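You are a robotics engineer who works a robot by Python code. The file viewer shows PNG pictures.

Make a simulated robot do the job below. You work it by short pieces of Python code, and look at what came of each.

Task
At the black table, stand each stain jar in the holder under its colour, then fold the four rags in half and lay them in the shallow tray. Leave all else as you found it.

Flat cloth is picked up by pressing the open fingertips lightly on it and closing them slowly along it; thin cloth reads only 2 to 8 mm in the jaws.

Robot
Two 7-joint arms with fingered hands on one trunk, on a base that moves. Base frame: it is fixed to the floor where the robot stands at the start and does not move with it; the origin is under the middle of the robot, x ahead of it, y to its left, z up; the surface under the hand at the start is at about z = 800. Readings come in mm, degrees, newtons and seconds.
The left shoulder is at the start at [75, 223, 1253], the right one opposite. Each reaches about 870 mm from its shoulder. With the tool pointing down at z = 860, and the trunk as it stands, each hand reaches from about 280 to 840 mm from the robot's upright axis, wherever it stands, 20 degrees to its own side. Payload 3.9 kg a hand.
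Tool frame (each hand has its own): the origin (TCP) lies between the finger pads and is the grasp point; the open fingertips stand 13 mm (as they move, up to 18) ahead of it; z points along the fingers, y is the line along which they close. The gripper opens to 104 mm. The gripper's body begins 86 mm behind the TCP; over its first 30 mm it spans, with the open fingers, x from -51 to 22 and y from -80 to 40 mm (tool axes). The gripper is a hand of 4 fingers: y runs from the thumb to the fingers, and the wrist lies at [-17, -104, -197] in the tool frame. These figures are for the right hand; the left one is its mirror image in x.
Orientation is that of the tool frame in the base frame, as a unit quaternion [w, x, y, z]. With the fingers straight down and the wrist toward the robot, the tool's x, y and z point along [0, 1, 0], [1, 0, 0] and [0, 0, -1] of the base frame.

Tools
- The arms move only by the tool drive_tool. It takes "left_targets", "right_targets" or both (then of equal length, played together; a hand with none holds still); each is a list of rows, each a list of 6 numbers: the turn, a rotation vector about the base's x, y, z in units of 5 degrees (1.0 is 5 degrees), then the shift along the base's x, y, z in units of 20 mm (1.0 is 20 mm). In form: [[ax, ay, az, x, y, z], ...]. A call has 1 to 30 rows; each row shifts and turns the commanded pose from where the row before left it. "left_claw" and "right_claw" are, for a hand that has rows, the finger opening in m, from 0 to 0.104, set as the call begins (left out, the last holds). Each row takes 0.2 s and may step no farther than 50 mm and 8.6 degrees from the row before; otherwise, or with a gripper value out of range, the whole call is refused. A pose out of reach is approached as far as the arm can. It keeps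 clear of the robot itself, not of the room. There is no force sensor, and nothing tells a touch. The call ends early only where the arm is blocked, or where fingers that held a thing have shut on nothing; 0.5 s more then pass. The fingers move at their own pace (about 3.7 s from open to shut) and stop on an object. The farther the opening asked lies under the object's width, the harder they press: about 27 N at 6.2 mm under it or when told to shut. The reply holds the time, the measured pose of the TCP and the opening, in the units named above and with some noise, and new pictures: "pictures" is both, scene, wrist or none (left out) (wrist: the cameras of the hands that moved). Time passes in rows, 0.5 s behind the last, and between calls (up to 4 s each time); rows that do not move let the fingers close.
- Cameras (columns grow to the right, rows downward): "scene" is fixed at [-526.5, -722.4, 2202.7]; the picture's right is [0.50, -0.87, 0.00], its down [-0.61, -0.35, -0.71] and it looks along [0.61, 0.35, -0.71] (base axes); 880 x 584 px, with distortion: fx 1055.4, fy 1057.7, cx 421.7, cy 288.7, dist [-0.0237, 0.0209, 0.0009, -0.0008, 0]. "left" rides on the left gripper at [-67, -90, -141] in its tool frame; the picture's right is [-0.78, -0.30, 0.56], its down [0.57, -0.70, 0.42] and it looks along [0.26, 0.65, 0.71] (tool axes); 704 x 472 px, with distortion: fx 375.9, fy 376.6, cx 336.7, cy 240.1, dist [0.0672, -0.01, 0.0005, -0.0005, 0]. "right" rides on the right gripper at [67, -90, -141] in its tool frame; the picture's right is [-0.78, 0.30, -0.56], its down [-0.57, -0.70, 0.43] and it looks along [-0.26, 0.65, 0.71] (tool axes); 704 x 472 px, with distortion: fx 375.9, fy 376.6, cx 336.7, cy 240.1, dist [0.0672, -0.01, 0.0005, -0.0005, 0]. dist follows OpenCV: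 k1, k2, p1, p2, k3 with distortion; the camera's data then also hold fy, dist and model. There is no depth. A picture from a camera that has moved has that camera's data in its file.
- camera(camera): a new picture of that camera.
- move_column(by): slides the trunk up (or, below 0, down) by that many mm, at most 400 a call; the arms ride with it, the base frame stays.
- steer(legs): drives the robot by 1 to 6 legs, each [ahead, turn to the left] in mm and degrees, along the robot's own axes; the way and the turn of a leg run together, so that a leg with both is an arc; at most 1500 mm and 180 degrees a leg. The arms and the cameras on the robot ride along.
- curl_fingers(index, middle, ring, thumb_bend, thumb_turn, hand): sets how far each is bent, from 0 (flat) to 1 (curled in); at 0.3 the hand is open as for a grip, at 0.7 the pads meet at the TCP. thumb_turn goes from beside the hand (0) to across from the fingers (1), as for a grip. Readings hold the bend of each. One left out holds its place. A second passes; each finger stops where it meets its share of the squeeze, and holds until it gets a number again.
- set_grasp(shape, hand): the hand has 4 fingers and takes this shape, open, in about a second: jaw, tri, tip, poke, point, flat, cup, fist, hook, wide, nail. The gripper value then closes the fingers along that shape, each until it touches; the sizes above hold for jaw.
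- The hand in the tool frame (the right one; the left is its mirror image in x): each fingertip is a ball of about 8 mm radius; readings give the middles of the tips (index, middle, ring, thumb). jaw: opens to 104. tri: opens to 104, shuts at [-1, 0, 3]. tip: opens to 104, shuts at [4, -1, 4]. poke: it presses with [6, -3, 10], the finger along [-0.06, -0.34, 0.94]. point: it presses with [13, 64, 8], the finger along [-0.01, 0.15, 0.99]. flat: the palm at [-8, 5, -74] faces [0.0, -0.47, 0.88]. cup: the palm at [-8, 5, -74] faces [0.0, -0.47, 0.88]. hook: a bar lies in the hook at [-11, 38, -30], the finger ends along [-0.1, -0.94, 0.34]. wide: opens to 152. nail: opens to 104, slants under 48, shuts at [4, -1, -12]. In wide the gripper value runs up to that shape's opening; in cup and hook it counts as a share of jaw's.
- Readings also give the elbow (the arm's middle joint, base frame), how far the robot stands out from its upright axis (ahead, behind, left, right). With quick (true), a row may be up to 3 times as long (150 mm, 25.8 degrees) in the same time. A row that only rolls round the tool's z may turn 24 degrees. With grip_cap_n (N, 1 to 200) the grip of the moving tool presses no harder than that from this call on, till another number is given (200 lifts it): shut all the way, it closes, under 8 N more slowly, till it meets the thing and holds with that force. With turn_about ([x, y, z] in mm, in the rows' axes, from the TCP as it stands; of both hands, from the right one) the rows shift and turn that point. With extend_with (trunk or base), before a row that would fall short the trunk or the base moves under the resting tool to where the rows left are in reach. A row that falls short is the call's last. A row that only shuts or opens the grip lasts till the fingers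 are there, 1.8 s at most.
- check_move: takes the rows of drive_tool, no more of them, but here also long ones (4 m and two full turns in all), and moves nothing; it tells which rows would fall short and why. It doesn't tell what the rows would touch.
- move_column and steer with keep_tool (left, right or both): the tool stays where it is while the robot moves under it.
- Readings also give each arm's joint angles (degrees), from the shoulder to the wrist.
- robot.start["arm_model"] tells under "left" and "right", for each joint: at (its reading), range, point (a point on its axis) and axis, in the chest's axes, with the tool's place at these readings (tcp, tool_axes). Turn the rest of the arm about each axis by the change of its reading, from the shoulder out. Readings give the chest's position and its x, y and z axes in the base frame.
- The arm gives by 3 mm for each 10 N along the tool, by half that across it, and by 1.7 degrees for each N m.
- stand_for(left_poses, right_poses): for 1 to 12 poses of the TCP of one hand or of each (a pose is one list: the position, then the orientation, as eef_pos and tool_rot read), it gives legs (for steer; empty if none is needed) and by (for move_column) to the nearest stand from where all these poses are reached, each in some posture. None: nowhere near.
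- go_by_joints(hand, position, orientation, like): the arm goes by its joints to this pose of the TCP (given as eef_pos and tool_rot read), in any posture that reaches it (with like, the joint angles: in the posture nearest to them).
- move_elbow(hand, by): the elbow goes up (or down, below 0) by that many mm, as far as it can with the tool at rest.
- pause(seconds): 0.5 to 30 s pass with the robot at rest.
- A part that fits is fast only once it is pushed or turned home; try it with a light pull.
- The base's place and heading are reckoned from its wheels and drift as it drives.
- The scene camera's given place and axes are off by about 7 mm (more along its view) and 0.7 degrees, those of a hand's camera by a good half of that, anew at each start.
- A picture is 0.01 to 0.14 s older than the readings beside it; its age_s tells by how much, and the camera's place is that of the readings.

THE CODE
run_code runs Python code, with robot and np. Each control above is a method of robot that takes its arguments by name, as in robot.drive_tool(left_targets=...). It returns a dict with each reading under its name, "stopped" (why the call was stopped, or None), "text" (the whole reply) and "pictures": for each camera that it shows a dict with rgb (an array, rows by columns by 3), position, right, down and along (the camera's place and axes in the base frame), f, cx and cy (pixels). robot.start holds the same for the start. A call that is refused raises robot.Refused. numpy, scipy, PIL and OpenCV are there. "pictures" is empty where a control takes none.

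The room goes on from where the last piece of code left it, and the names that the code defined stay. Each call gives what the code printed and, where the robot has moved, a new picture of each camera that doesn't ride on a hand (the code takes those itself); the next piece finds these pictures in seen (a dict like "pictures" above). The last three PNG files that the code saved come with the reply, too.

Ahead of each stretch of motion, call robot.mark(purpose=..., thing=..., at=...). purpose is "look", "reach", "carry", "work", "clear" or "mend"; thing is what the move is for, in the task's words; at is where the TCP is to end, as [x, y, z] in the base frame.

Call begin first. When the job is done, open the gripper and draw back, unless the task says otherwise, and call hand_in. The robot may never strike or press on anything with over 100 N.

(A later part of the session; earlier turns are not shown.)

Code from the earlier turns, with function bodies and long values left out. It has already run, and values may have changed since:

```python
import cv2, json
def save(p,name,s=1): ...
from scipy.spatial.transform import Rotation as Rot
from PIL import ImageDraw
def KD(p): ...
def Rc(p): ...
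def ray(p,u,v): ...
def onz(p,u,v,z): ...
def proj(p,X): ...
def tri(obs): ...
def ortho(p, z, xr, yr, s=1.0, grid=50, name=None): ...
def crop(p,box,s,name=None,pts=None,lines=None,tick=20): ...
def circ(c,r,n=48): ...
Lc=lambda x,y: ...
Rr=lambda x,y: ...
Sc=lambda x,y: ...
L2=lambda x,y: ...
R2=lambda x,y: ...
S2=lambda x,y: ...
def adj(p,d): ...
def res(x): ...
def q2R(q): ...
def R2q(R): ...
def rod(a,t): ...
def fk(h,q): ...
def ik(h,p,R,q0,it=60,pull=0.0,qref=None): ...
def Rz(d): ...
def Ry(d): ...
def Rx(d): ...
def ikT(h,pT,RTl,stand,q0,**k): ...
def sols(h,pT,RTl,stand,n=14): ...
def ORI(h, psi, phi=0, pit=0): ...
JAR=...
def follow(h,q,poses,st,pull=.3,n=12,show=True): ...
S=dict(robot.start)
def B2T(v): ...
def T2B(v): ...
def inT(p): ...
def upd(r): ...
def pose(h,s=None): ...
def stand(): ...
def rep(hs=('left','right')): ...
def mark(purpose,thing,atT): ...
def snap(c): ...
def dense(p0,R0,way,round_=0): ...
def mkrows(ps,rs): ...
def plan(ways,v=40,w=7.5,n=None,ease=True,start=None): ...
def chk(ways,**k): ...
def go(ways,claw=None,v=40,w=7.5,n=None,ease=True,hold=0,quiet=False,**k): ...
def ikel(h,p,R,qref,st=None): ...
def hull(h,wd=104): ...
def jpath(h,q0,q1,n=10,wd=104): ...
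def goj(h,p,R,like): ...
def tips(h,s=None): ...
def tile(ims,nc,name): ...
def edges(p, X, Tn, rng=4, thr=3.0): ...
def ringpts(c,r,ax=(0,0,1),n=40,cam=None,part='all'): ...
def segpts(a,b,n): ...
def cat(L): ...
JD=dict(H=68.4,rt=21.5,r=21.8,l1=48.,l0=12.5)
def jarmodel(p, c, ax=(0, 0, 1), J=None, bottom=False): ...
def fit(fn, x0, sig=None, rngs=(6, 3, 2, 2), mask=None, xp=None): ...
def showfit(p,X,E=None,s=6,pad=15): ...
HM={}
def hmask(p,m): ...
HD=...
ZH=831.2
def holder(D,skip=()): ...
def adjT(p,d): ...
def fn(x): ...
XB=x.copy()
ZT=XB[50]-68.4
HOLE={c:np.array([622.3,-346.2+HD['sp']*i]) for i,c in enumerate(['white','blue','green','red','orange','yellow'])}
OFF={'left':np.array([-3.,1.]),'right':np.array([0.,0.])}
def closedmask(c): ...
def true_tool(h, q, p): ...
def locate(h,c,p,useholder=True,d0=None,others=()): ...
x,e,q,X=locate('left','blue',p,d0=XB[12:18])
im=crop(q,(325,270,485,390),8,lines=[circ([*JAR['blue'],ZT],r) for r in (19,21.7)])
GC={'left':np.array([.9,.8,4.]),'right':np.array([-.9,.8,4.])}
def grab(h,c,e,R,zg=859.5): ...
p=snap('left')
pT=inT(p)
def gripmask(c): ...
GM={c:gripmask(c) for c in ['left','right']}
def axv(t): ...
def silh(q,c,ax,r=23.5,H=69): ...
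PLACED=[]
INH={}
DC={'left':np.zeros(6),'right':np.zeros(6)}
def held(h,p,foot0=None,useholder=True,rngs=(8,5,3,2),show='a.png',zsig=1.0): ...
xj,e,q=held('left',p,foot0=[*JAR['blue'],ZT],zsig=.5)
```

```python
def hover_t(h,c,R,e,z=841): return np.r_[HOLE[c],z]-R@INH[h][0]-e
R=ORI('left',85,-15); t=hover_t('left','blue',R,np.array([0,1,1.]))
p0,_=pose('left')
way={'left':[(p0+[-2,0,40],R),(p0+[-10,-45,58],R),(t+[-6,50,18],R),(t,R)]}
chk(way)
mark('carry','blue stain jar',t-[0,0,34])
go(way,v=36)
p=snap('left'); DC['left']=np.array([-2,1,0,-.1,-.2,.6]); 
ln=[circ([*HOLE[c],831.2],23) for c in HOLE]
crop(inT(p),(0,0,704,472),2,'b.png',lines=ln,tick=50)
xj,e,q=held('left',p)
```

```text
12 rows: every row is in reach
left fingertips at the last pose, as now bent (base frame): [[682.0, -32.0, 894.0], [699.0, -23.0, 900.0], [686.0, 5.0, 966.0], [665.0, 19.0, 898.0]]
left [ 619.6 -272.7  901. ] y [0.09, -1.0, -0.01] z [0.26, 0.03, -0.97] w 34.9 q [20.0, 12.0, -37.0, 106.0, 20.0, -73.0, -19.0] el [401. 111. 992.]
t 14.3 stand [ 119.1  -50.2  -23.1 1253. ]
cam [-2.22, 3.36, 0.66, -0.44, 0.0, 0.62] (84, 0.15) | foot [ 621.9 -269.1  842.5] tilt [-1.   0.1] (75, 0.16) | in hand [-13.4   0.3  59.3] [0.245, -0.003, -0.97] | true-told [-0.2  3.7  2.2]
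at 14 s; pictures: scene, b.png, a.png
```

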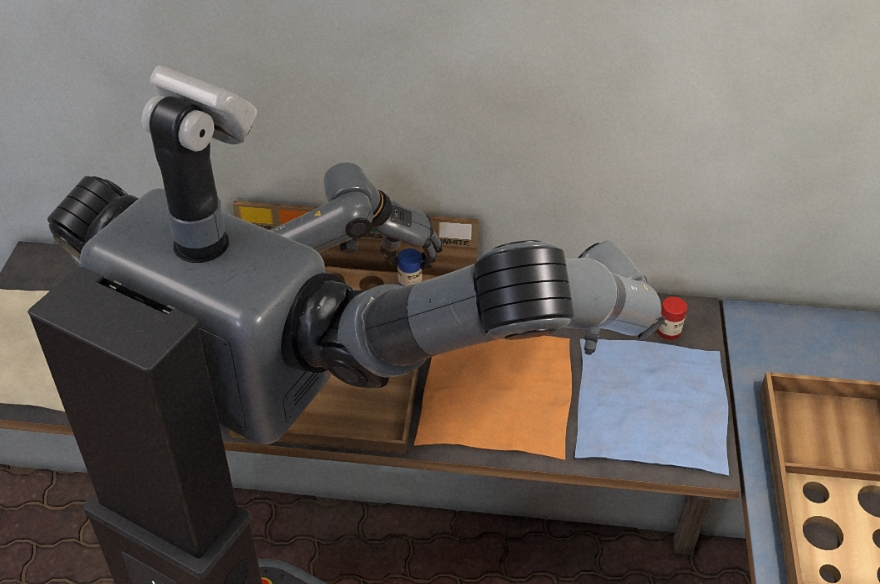

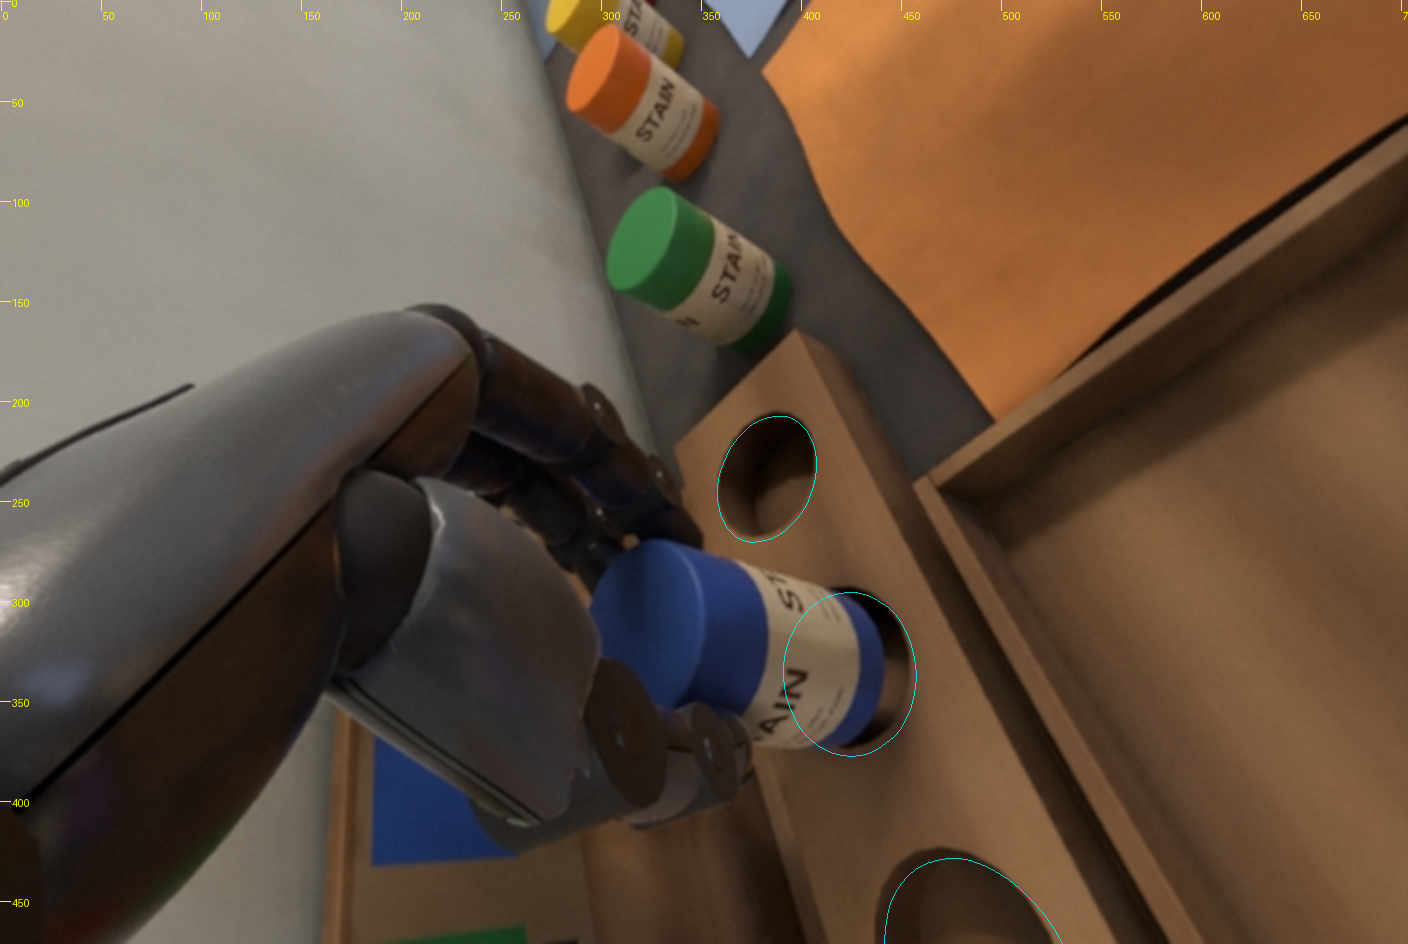

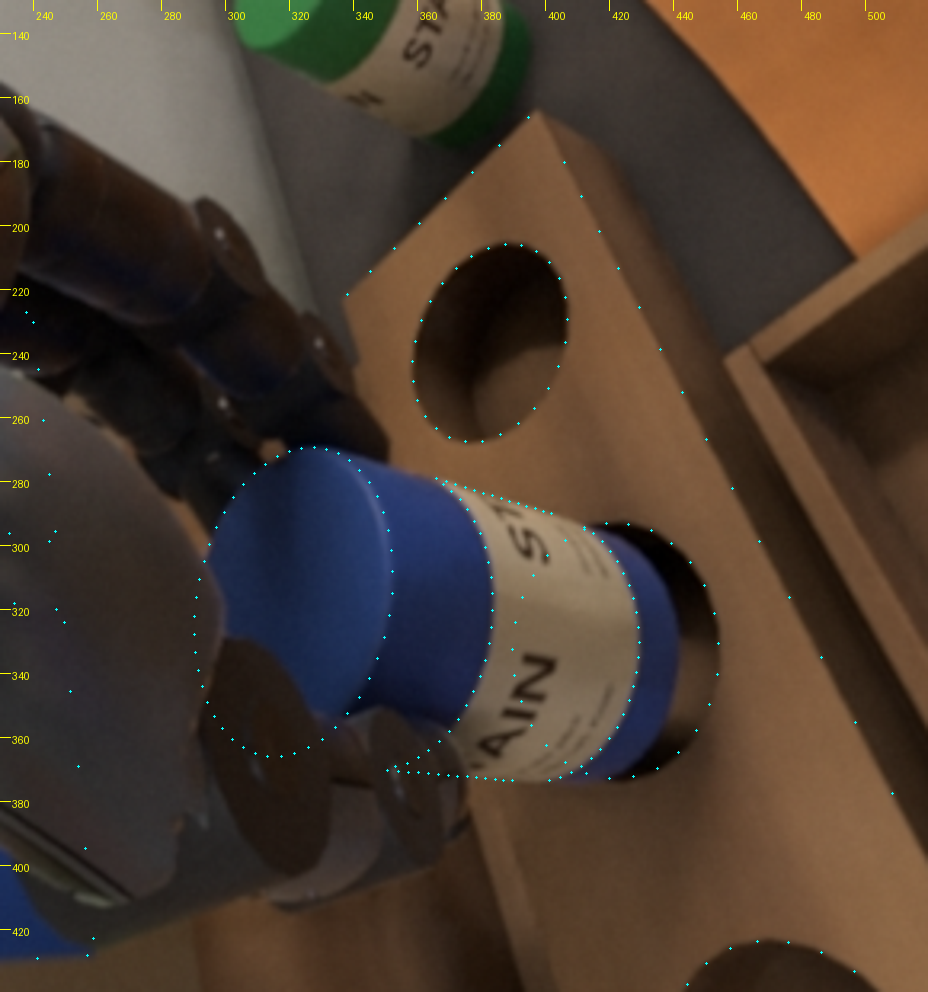

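```python
def align(h,c,xj,z,k=0.8):
    p0,R0=pose(h); a=axv(xj[3:]); rv=np.cross(a,[0,0,1.])*k; dR=Rot.from_rotvec(rv).as_matrix()
    f=np.r_[HOLE[c],z]; return f+dR@(p0-xj[:3]),dR@R0
crop(q,(345,195,420,280),9,'b.png',lines=[circ([*HOLE['white'],z],22.85) for z in (803,809,815)])
t,R=align('left','blue',xj,834)
go({'left':[(t,R)]},n=2)
p=snap('left'); xj,e,q=held('left',p)
```

```text
left [ 621.  -275.9  892. ] y [0.09, -1.0, -0.01] z [0.25, 0.03, -0.97] w 34.6 q [20.0, 12.0, -37.0, 104.0, 20.0, -71.0, -19.0] el [401. 109. 992.]
t 15.2 stand [ 119.3  -50.4  -23.1 1253. ]
cam [-2.55, 3.95, 0.63, -0.5, -0.04, 0.61] (70, 0.1) | foot [ 621.9 -272.4  833.3] tilt [0.4 0.3] (78, 0.13) | in hand [-13.8   0.6  59.4] [0.254, -0.001, -0.967] | true-told [-0.4  4.1  2.3]
at 15 s; pictures: scene, b.png, a.png
```

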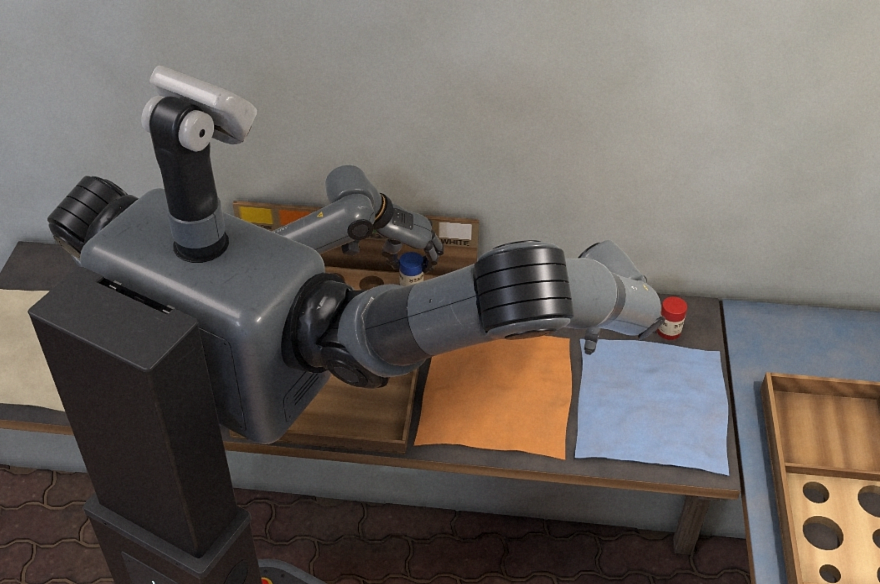

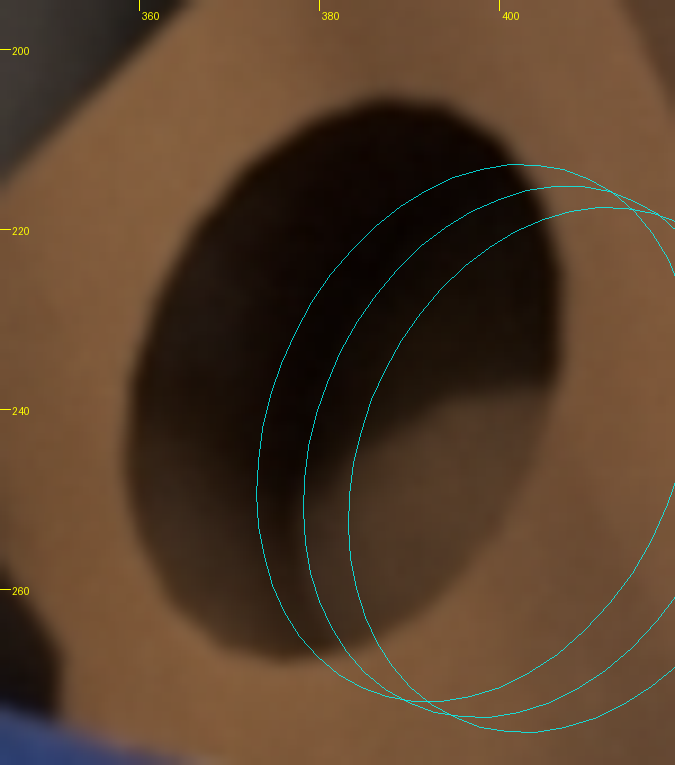

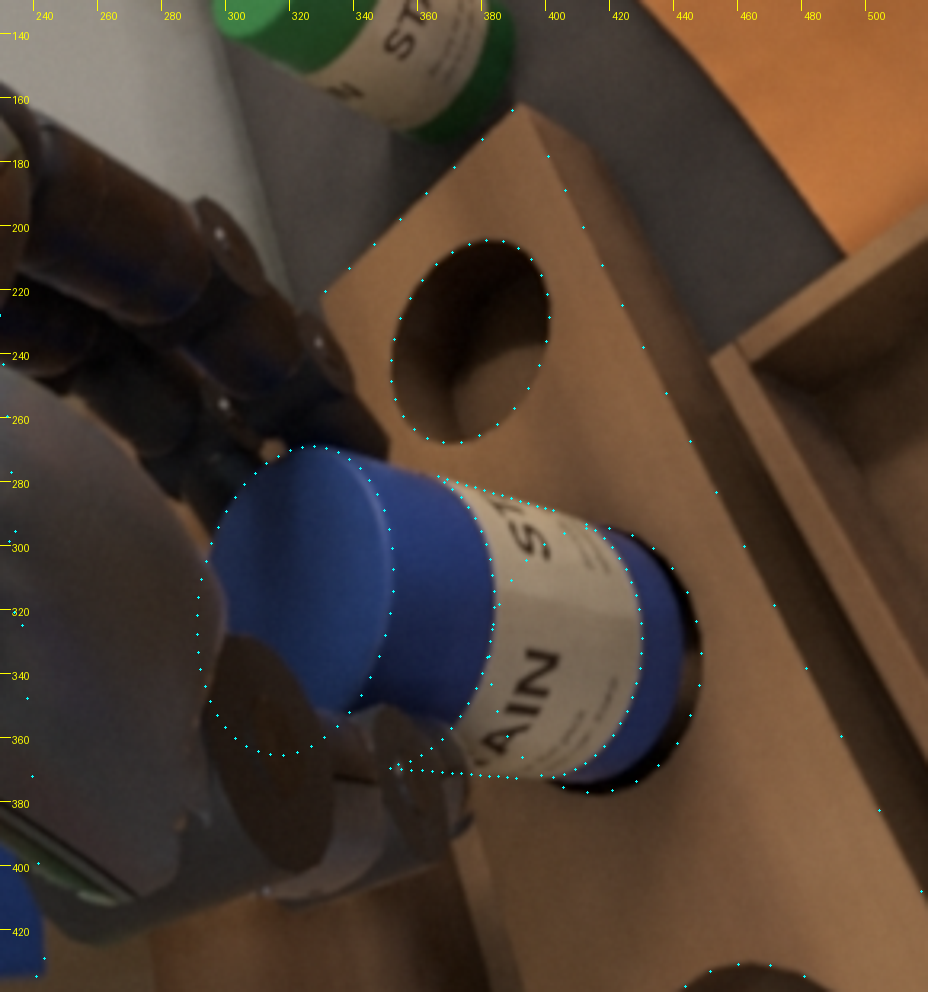

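```python
def insert(h,c,xj,z=809.5):
    p0,R0=pose(h); d=np.r_[HOLE[c]-xj[:2],0]
    go({h:[(p0+d+[0,0,min(0,832.5-xj[2])-.5],R0),(p0+d+[0,0,z-xj[2]],R0)]},v=6)
insert('left','blue',xj)
p=snap('left'); xj,e,q=held('left',p,zsig=3)
```

```text
left [ 621.8 -275.5  868.8] y [0.09, -1.0, -0.01] z [0.25, 0.03, -0.97] w 34.6 q [19.0, 12.0, -38.0, 101.0, 20.0, -68.0, -20.0] el [396. 113. 989.]
t 16.6 stand [ 119.2  -50.3  -23.1 1253. ]
cam [-2.78, 3.94, 0.61, -0.47, -0.14, 0.63] (59, 0.08) | foot [ 627.5 -276.4  809.5] tilt [-3.5  3.8] (63, 0.29) | in hand [-9.9  5.5 61.2] [0.196, -0.07, -0.978] | true-told [-0.4  4.2  2.4]
at 17 s; pictures: scene, a.png
```

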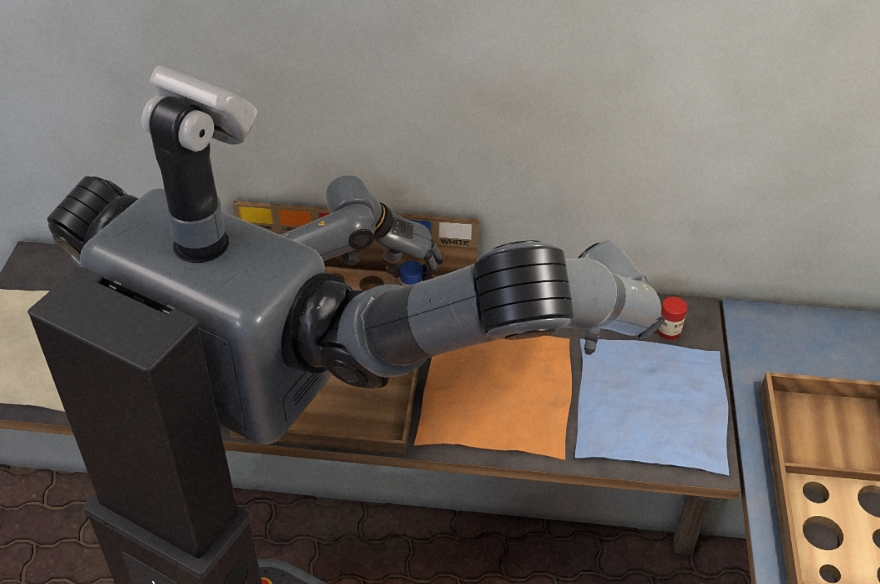

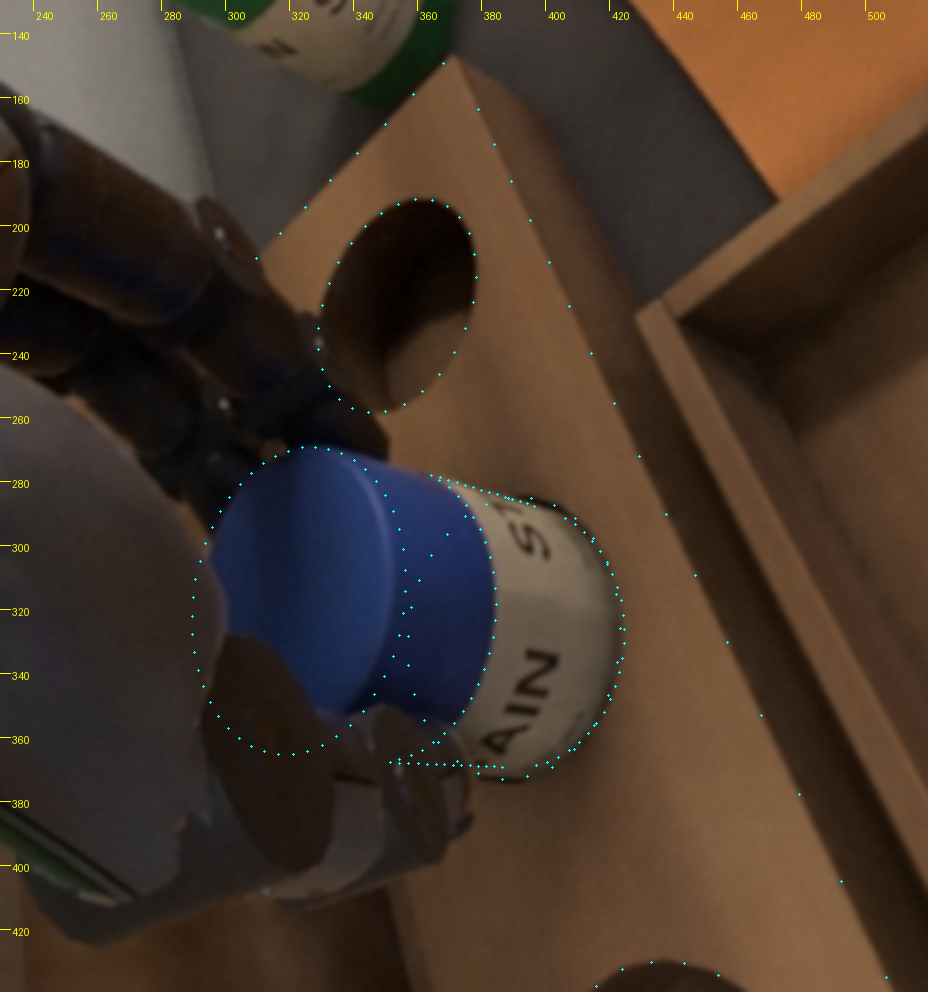

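```python
def release(h,c,wd=62):
    mark('clear',c+' stain jar',pose(h)[0]+[0,0,30])
    upd(robot.drive_tool(**{h+'_targets':[[0.]*6],h+'_claw':wd/1000})); print('opened',S[h+'_width']); PLACED.append(c)
release('left','blue',64)
R=ORI('left',85,-15); p0,_=pose('left'); t=np.array([629,205,895])
way={'left':[(p0+[-2,0,28],R),(p0+[-10,45,42],R),(t+[-10,-60,14],R),(t,R)]}
chk(way); mark('reach','white stain jar',t); go(way,v=40)
p=snap('left'); x,e,q,X=locate('left','white',p,d0=np.array([-4.4,2.2,.5,-.16,-.4,1.]))
showfit(q,X,s=2.5).save('a.png')
```

```text
opened 65.0
15 rows: every row is in reach
left fingertips at the last pose, as now bent (base frame): [[509.0, 397.0, 889.0], [527.0, 406.0, 894.0], [508.0, 449.0, 956.0], [480.0, 472.0, 892.0]]
left [628.5 205.2 895.5] y [0.08, -1.0, 0.01] z [0.26, 0.02, -0.97] w 65.5 q [-30.0, 40.0, 26.0, 123.0, 79.0, -76.0, -72.0] el [ 237.  346. 1062.]
t 21.4 stand [ 118.9  -50.2  -23.1 1252.6]
[-3.94, 2.12, 2.03, -0.12, -0.52, 1.0, 632.99, 209.39] (337, 0.16)
true-told TCP [-0.3  3.8  4.1] tilt [-0.1 -0.5  1. ]
at 21 s; pictures: scene, a.png
```

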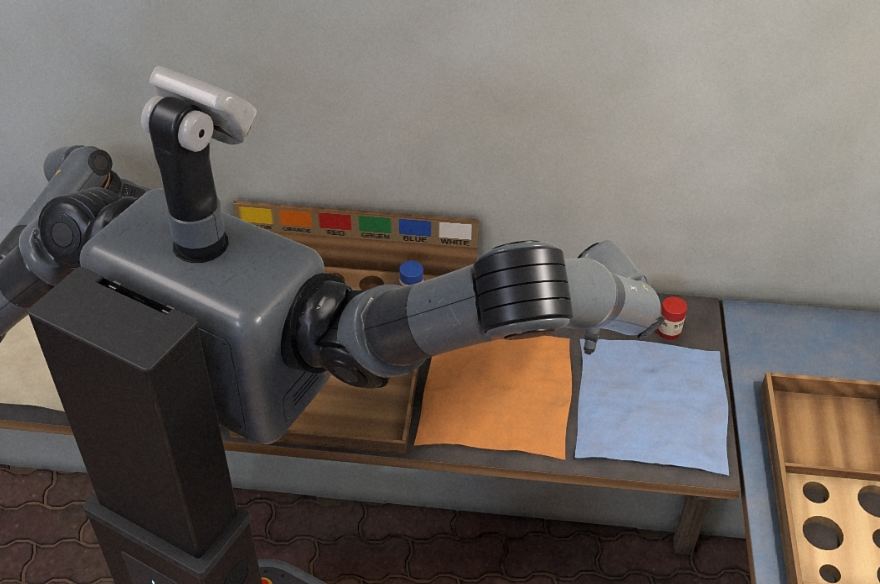

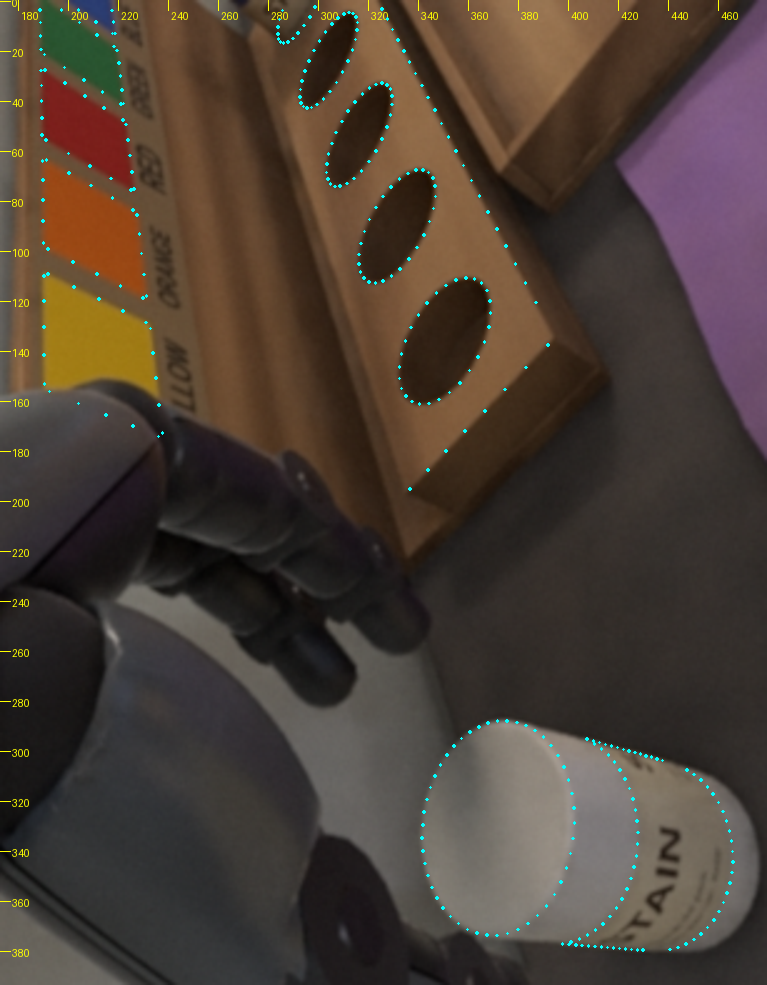

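```python
DC['left']=x[:6].copy()
grab('left','white',e,ORI('left',85,-15))
p=snap('left'); xj,e,q=held('left',p,foot0=[*JAR['white'],ZT],zsig=.5,show='b.png')
assert 30<S['left_width']<42
R0=ORI('left',85,-15); R=ORI('left',74,-15); t=hover_t('left','white',R,np.array([-.4,4,2.2]),z=838); p0,_=pose('left')
way={'left':[(p0+[-3,-3,40],R0),(p0+[-14,-90,68],R0),(t+[-12,130,62],R),(t+[-3,18,58],R),(t+[0,0,25],R),(t,R)]}
tr=chk(way); print(tr['left'][0])
```

```text
left [631.8 206.1 858.2] y [0.09, -1.0, -0.01] z [0.25, 0.03, -0.97] w 33.7 q [-29.0, 38.0, 22.0, 119.0, 76.0, -72.0, -75.0] el [ 237.  340. 1055.]
t 24.7 stand [ 119.1  -50.   -23.1 1252.6]
[[-9.3, 25.1, 4.9], [11.5, 23.6, 4.0], [30.4, -6.7, -60.0], [1.4, -29.2, 2.9]]
cam [-5.02, 1.93, 2.01, -0.05, -0.61, 1.09] (173, 0.11) | foot [633.9 210.  802.4] tilt [-0.9 -0.2] (66, 0.15) | in hand [-12.9   0.6  58.7] [0.249, -0.002, -0.968] | true-told [-1.1  3.9  4.2]
18 rows: every row is in reach
left fingertips at the last pose, as now bent (base frame): [[718.0, -104.0, 890.0], [732.0, -91.0, 895.0], [713.0, -66.0, 962.0], [691.0, -56.0, 894.0]]
[[ 631.8  206.1  858.2]
 [ 630.7  205.6  877.5]
 [ 625.9  190.4  909.2]
 [ 621.1  153.6  919.7]
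 [ 617.8  115.8  926.3]
 [ 615.8   77.7  932.3]
 [ 614.    39.6  937.9]
 [ 612.4    1.3  942.9]
 [ 611.   -37.   947.3]
 [ 609.9  -75.4  951. ]
 [ 609.  -113.8  954. ]
 [ 608.4 -152.4  956.2]
 [ 608.  -190.9  957.5]
 [ 608.  -229.5  957.8]
 [ 610.1 -268.   957.3]
 [ 613.8 -306.4  955.9]
 [ 618.3 -341.5  946. ]
 [ 619.9 -350.4  909.3]
 [ 619.9 -350.4  895.8]]
at 25 s; pictures: scene, b.png
```

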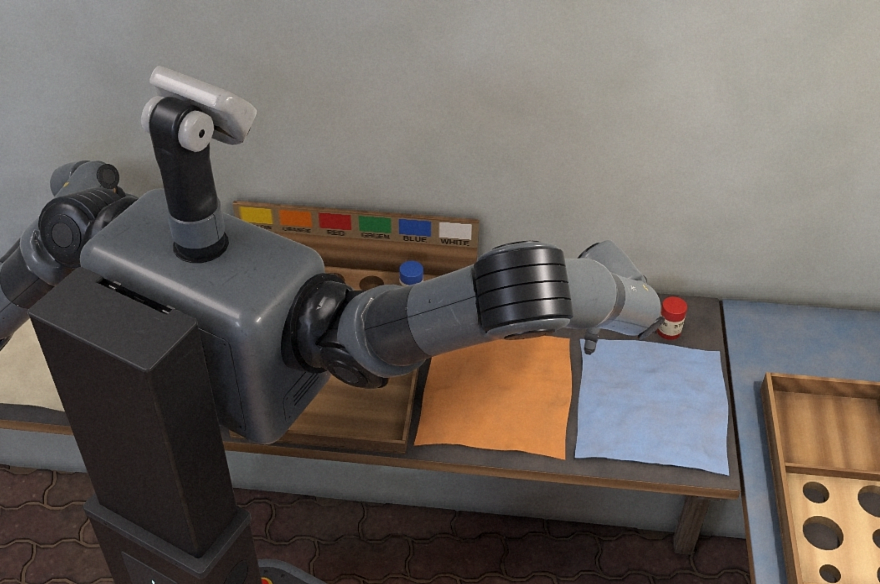

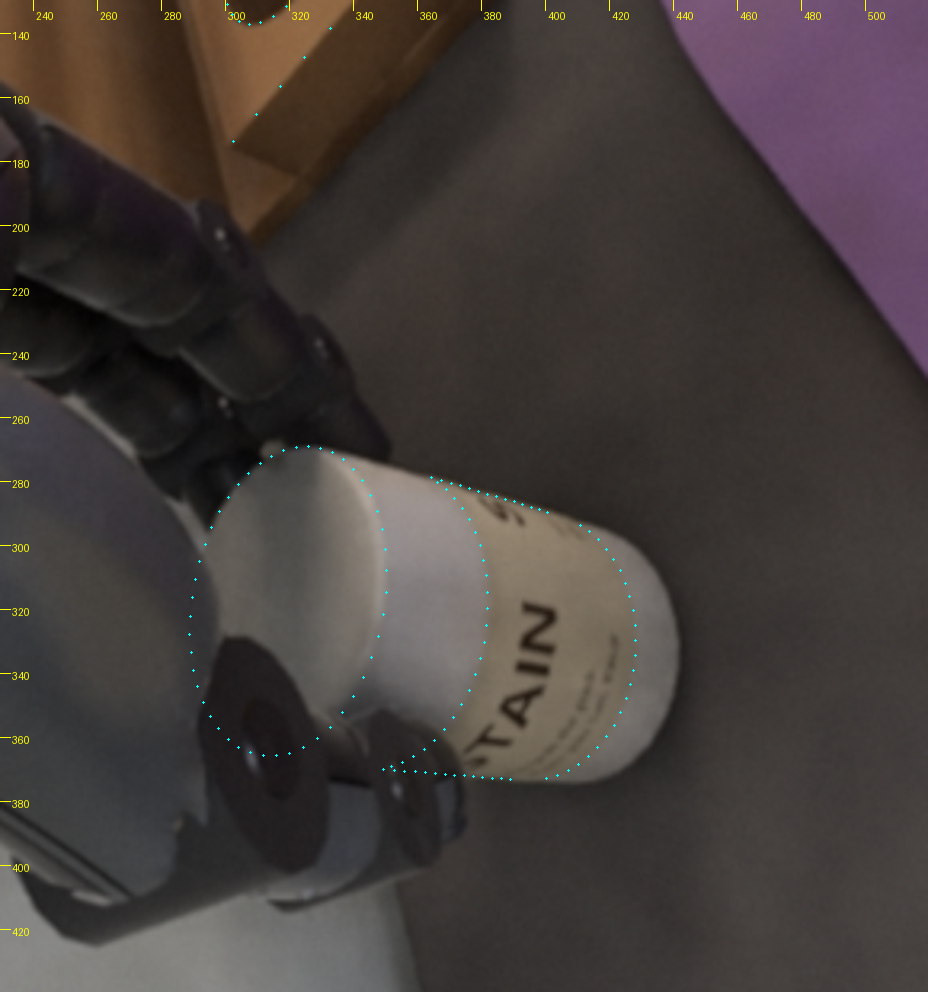

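```python
def held(h,p,foot0=None,useholder=True,rngs=(8,5,3,2),show='a.png',zsig=1.0,others=(),hole=None):
    pT=inT(p); edges(pT,np.zeros((1,3))+600,np.ones((1,3))); Hh=holder(HD); pt,Rt=pose(h,p['S'])
    q0=adj(pT,DC[h]); tp,tR=true_tool(h,q0,pT)
    if foot0 is None: f0=tp+tR@INH[h][0]; a0=tR@INH[h][1]
    else: f0=np.array(foot0,float); a0=np.array([0,0,1.])
    d=DC[h].copy(); i1=None
    L=[Hh]+[jarmodel(q0,[*JAR[o],ZT]) for o in others]
    if hole: L+=[ringpts([*HOLE[hole],ZH],HD['rh'],n=70)]
    Hh=cat(L)
    if useholder:
        m=GM[h].copy()
        for c_,a_,r_ in [(f0,a0,22.6)]+[(np.r_[HOLE[c],ZT+7],[0,0,1],26) for c in PLACED]:
            s_=silh(q0,c_,a_,r_)
            if s_ is not None: cv2.fillPoly(m,[s_],1)
        pT['mask']=m
        d,i1,_=fit(lambda x:[(adj(pT,x),*Hh)],d,np.r_[[3]*3,[.3]*3],rngs=rngs,mask=hmask); DC[h]=d
    pT['mask']=GM[h]; q=adj(pT,d); tp,tR=true_tool(h,q,pT)
    if foot0 is None: f0=tp+tR@INH[h][0]; a0=tR@INH[h][1]
    x0=np.r_[f0,np.degrees(np.arctan2(a0[:2],a0[2]))]
    fn=lambda x:[(q,*jarmodel(q,x[:3],axv(x[3:])))]
    x,i2,_=fit(fn,x0,np.r_[5,5,zsig,4,4],rngs=rngs if foot0 is not None else (4,3,2),mask=hmask)
    INH[h]=(tR.T@(x[:3]-tp),tR.T@axv(x[3:]))
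    print('cam',np.round(d,2).tolist(),i1,'| foot',x[:3],'tilt',x[3:],i2,'| in hand',INH[h][0],np.round(INH[h][1],3).tolist(),'| true-told',tp-pt)
    if show:
        X=np.vstack([fn(x)[0][1],Hh[0]]); u0=230 if h=='left' else 150; im=crop(q,(u0,130,u0+290,440),3.2); dd=ImageDraw.Draw(im)
        for u,v in proj(q,X): xx,yy=(u-u0+.5)*3.2,(v-130+.5)*3.2; dd.ellipse([xx-1,yy-1,xx+1,yy+1],fill=(0,255,255))
        im.save(show)
    return x,tp-pt,q
mark('carry','white stain jar',t-[0,0,28]); go(way,v=40)
p=snap('left'); DC['left']=np.array([-2.5,3.9,.6,-.5,-.05,.6])
xj,e,q=held('left',p,others=['green','orange'],hole='white'); print(HOLE['white'])
```

```text
left [ 619.5 -351.3  896.2] y [0.28, -0.96, -0.0] z [0.25, 0.07, -0.96] w 33.7 q [37.0, 14.0, -53.0, 91.0, 16.0, -66.0, 11.0] el [ 463.   71. 1035.]
t 28.7 stand [ 119.4  -50.2  -23.1 1252.5]
cam [-2.19, 2.46, 1.92, -0.61, 0.05, 0.48] (315, 0.18) | foot [ 621.6 -348.9  839.4] tilt [-1.2  0.5] (67, 0.16) | in hand [-13.2   0.3  58.8] [0.242, -0.006, -0.97] | true-told [-0.7  2.5  3.4]
[ 622.3 -346.2]
at 29 s; pictures: scene, a.png
```

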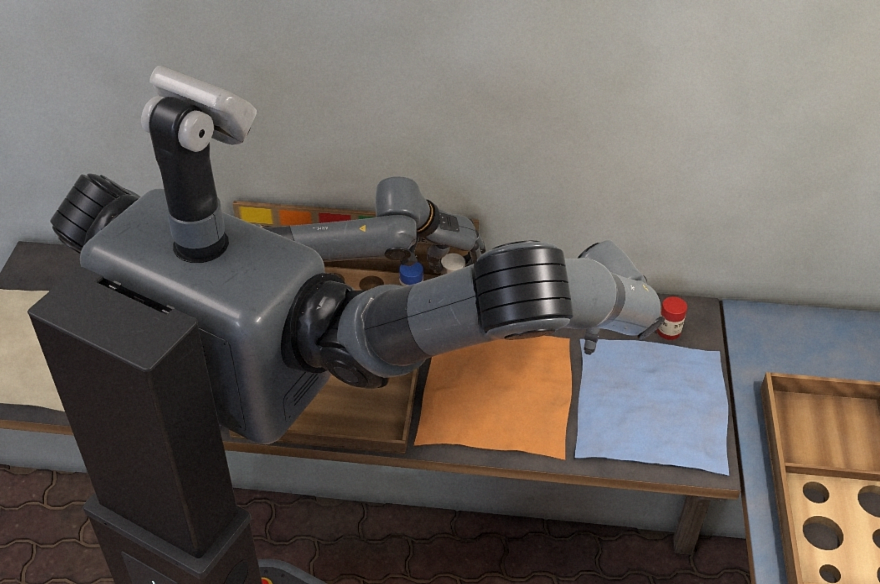

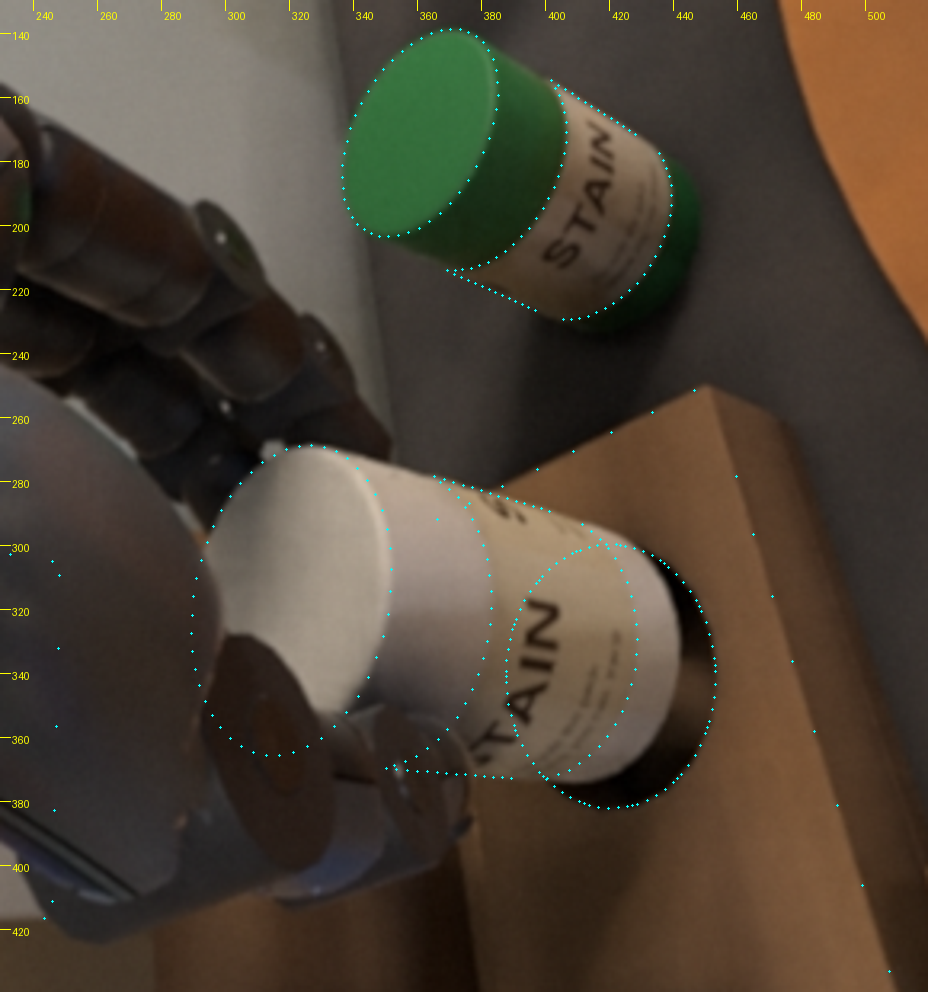

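```python
def seat(h,c,xj,others=()):
    for k in range(3):
        t,R=align(h,c,xj,833.8,k=.7 if k==0 else 0)
        go({h:[(t,R)]},n=2 if k==0 else 1,quiet=True)
        p=snap(h); xj,e,q=held(h,p,others=others,hole=c,show='b.png',rngs=(4,3,2))
        if np.linalg.norm(xj[:2]-HOLE[c])<1.2 and np.abs(xj[3:]).max()<2: break
    else: print('not aligned'); return False
    insert(h,c,xj)
    p=snap(h); u0=230 if h=='left' else 150
    q2=adj(inT(p),DC[h]); crop(q2,(u0,130,u0+290,440),3.2,'a.png',lines=[circ([*HOLE[c],809.5+JD['H']],JD['rt']),circ([*HOLE[c],809.5+JD['l1']],JD['r'])])
    return True
seat('left','white',xj,['green','orange'])
```

```text
cam [-2.3, 2.57, 2.18, -0.61, 0.07, 0.5] (295, 0.2) | foot [ 622.6 -346.9  833.6] tilt [-0.4  0.6] (66, 0.2) | in hand [-13.2   0.7  58.8] [0.242, -0.007, -0.97] | true-told [-0.8  2.6  3.6]
left [ 620.7 -348.2  867.1] y [0.28, -0.96, -0.01] z [0.24, 0.07, -0.97] w 33.7 q [35.0, 14.0, -54.0, 88.0, 16.0, -62.0, 10.0] el [ 457.   75. 1030.]
t 31.0 stand [ 119.1  -50.3  -23.1 1252.6]
at 31 s; pictures: scene, b.png, a.png
```

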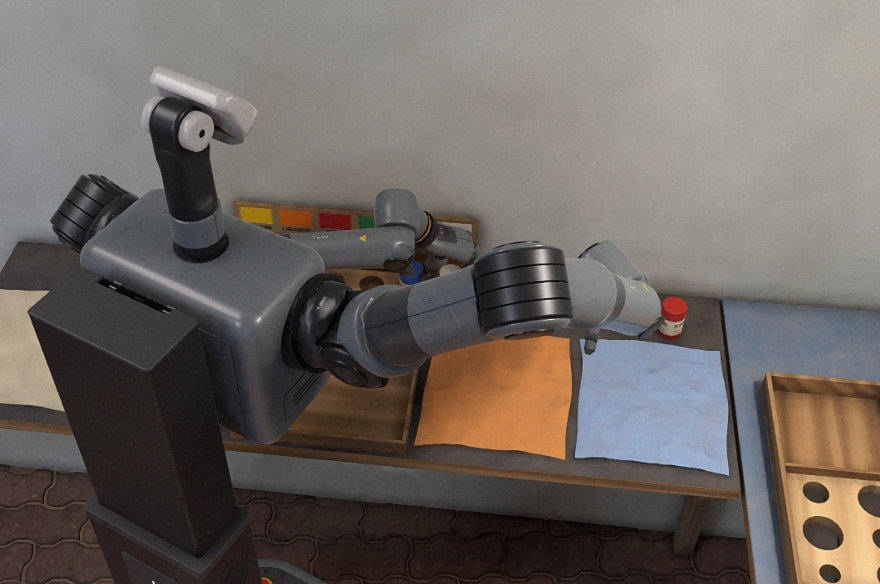

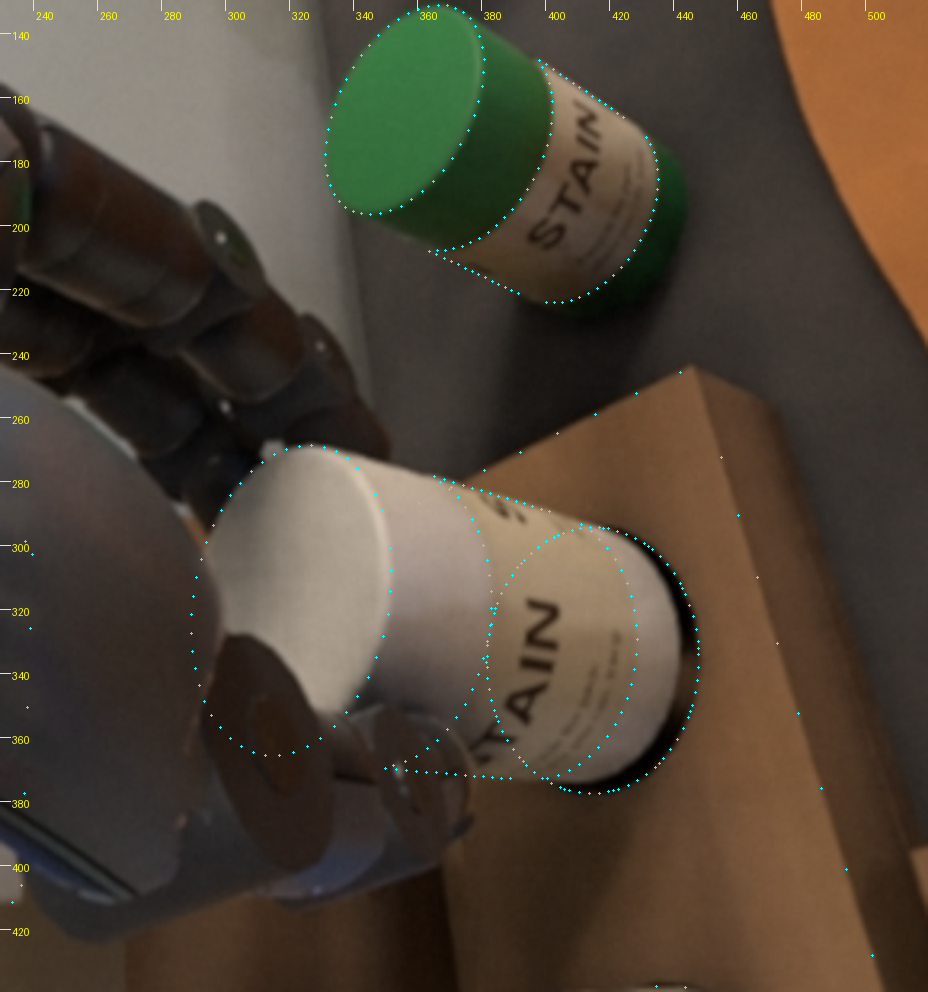

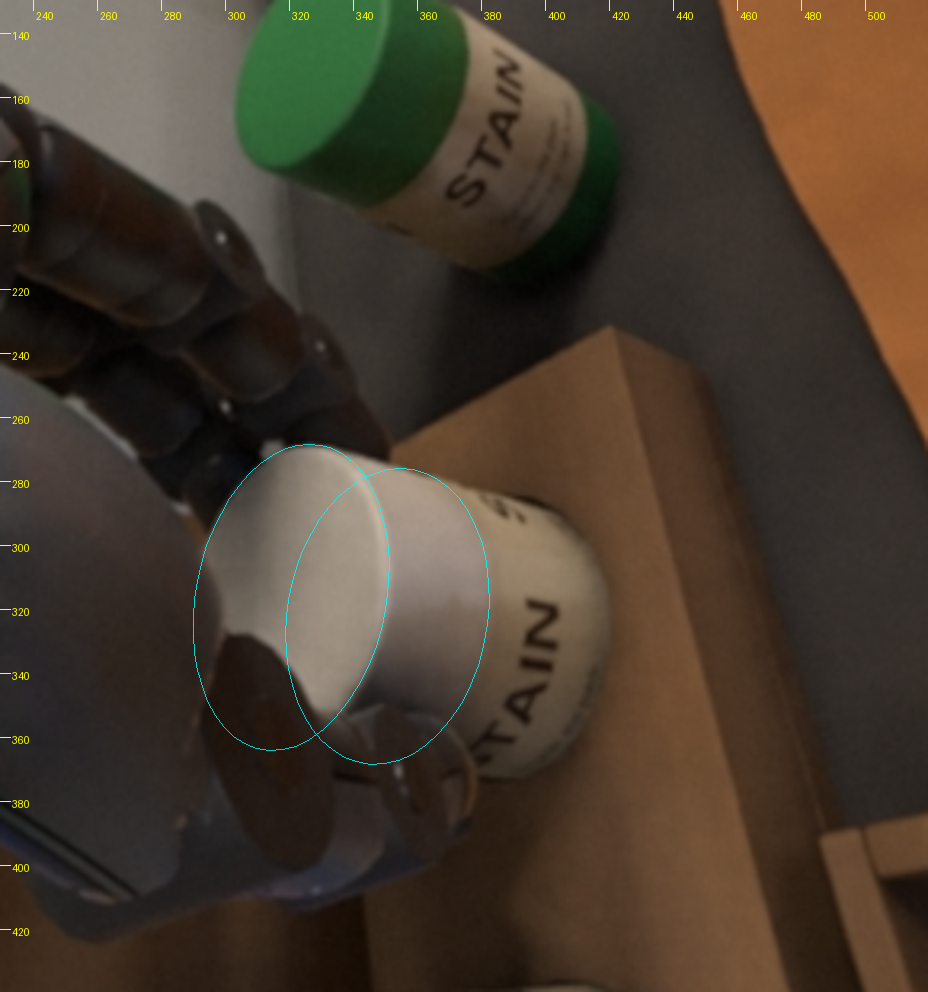

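```python
release('left','white',54)
p0,R0=pose('left')
way={'left':[(p0+[-3,0,32],R0),(p0+[-35,60,55],R0),([575,0,925],ORI('left',75,-12)),([555,200,925],ORI('left',65,-8)),([520,340,930],ORI('left',50,-5))]}
tr=chk(way,v=46); mark('clear','white stain jar',way['left'][-1][0]); go(way,v=46)
p=snap('left'); save(p,'a.png',2); PL_rest=p
def chain(h,poses):
    p0,R0=pose(h); ps=[p0]+[np.array(x[0],float) for x in poses]; rs=Rot.from_matrix([R0]+[x[1] for x in poses])
    r=robot.check_move(**{h+'_targets':mkrows(ps,rs)}); print(r['text'][:500])
O=lambda psi:ORI('right',psi,-15)
chain('right',[([600,-446,895],O(30)),([611,-446,860],O(30)),([611,-446,955],O(30)),([622,-197,955],O(74)),([622,-197,868],O(74)),([622,-197,930],O(74)),([593,-748,895],O(-15)),([593,-748,860],O(-15)),([593,-748,955],O(-15)),([622,26,955],O(74)),([622,26,868],O(74))])
```

```text
opened 54.5
18 rows: every row is in reach
left fingertips at the last pose, as now bent (base frame): [[372.0, 493.0, 925.0], [381.0, 511.0, 927.0], [350.0, 543.0, 986.0], [313.0, 534.0, 927.0]]
left [519.9 340.2 929.8] y [0.64, -0.77, -0.0] z [0.06, 0.06, -1.0] w 54.2 q [40.0, 140.0, -119.0, 127.0, 29.0, 28.0, 26.0] el [ 276.  359. 1423.]
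t 37.9 stand [ 119.3  -50.2  -23.1 1252.5]
every row is in reach
right fingertips at the last pose, as now bent (base frame): [[544.0, 326.0, 862.0], [566.0, 329.0, 867.0], [577.0, 263.0, 928.0], [569.0, 209.0, 867.0]]
at 38 s; pictures: scene, a.png
```

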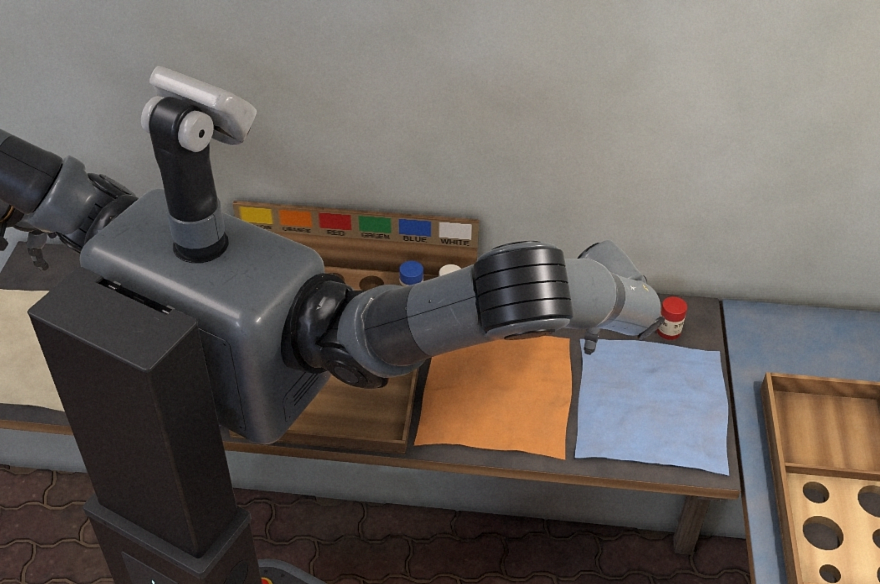

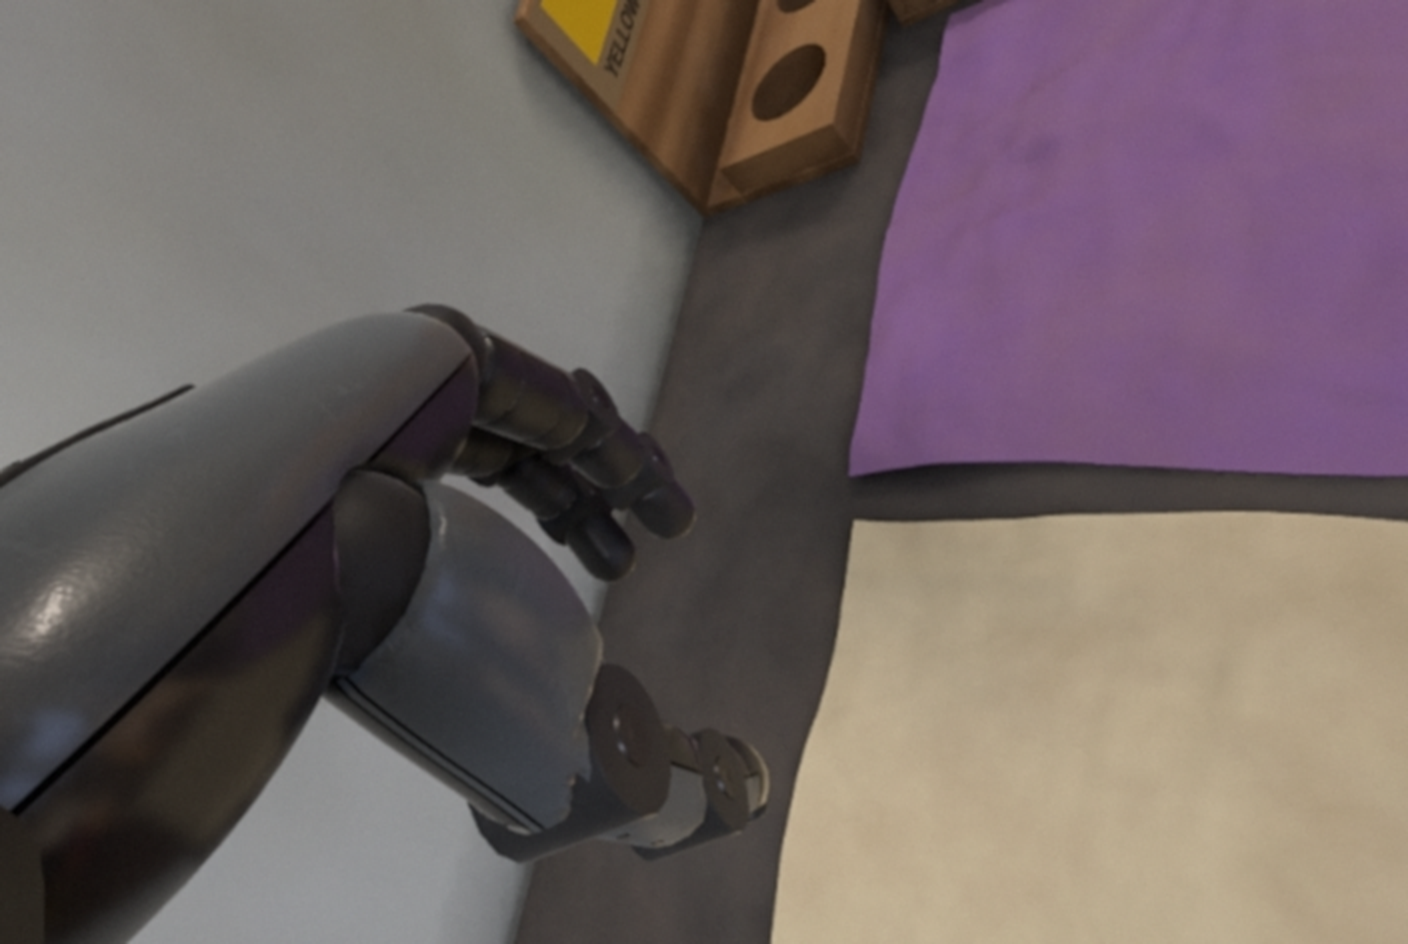

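```python
t=np.array([608,-446,897.]); way={'right':[(t+[-40,-25,35],O(45)),(t,O(55))]}
chk(way); mark('reach','green stain jar',t); go(way,claw={'right':64},v=40,grip_cap_n=14)
p=snap('right'); pT=inT(p); print(S['right_fingertips'])
crop(pT,(170,170,440,440),5,'a.png',pts=tips('right')); save(p,'b.png',2)
```

```text
12 rows: every row is in reach
right fingertips at the last pose, as now bent (base frame): [[736.0, -111.0, 891.0], [758.0, -115.0, 896.0], [747.0, -181.0, 957.0], [722.0, -230.0, 896.0]]
right [ 607.6 -445.2  897. ] y [0.57, 0.82, -0.0] z [0.21, -0.15, -0.97] w 64.7 q [36.0, 52.0, -41.0, 77.0, -89.0, 53.0, 108.0] el [ 179. -533. 1119.]
t 41.2 stand [ 118.8  -50.1  -23.1 1252. ]
[[9.6, 39.6, 4.1], [-10.8, 39.4, 3.7], [-29.9, -6.8, -53.0], [0.0, -40.9, 3.1]]
at 41 s; pictures: scene, a.png, b.png
```

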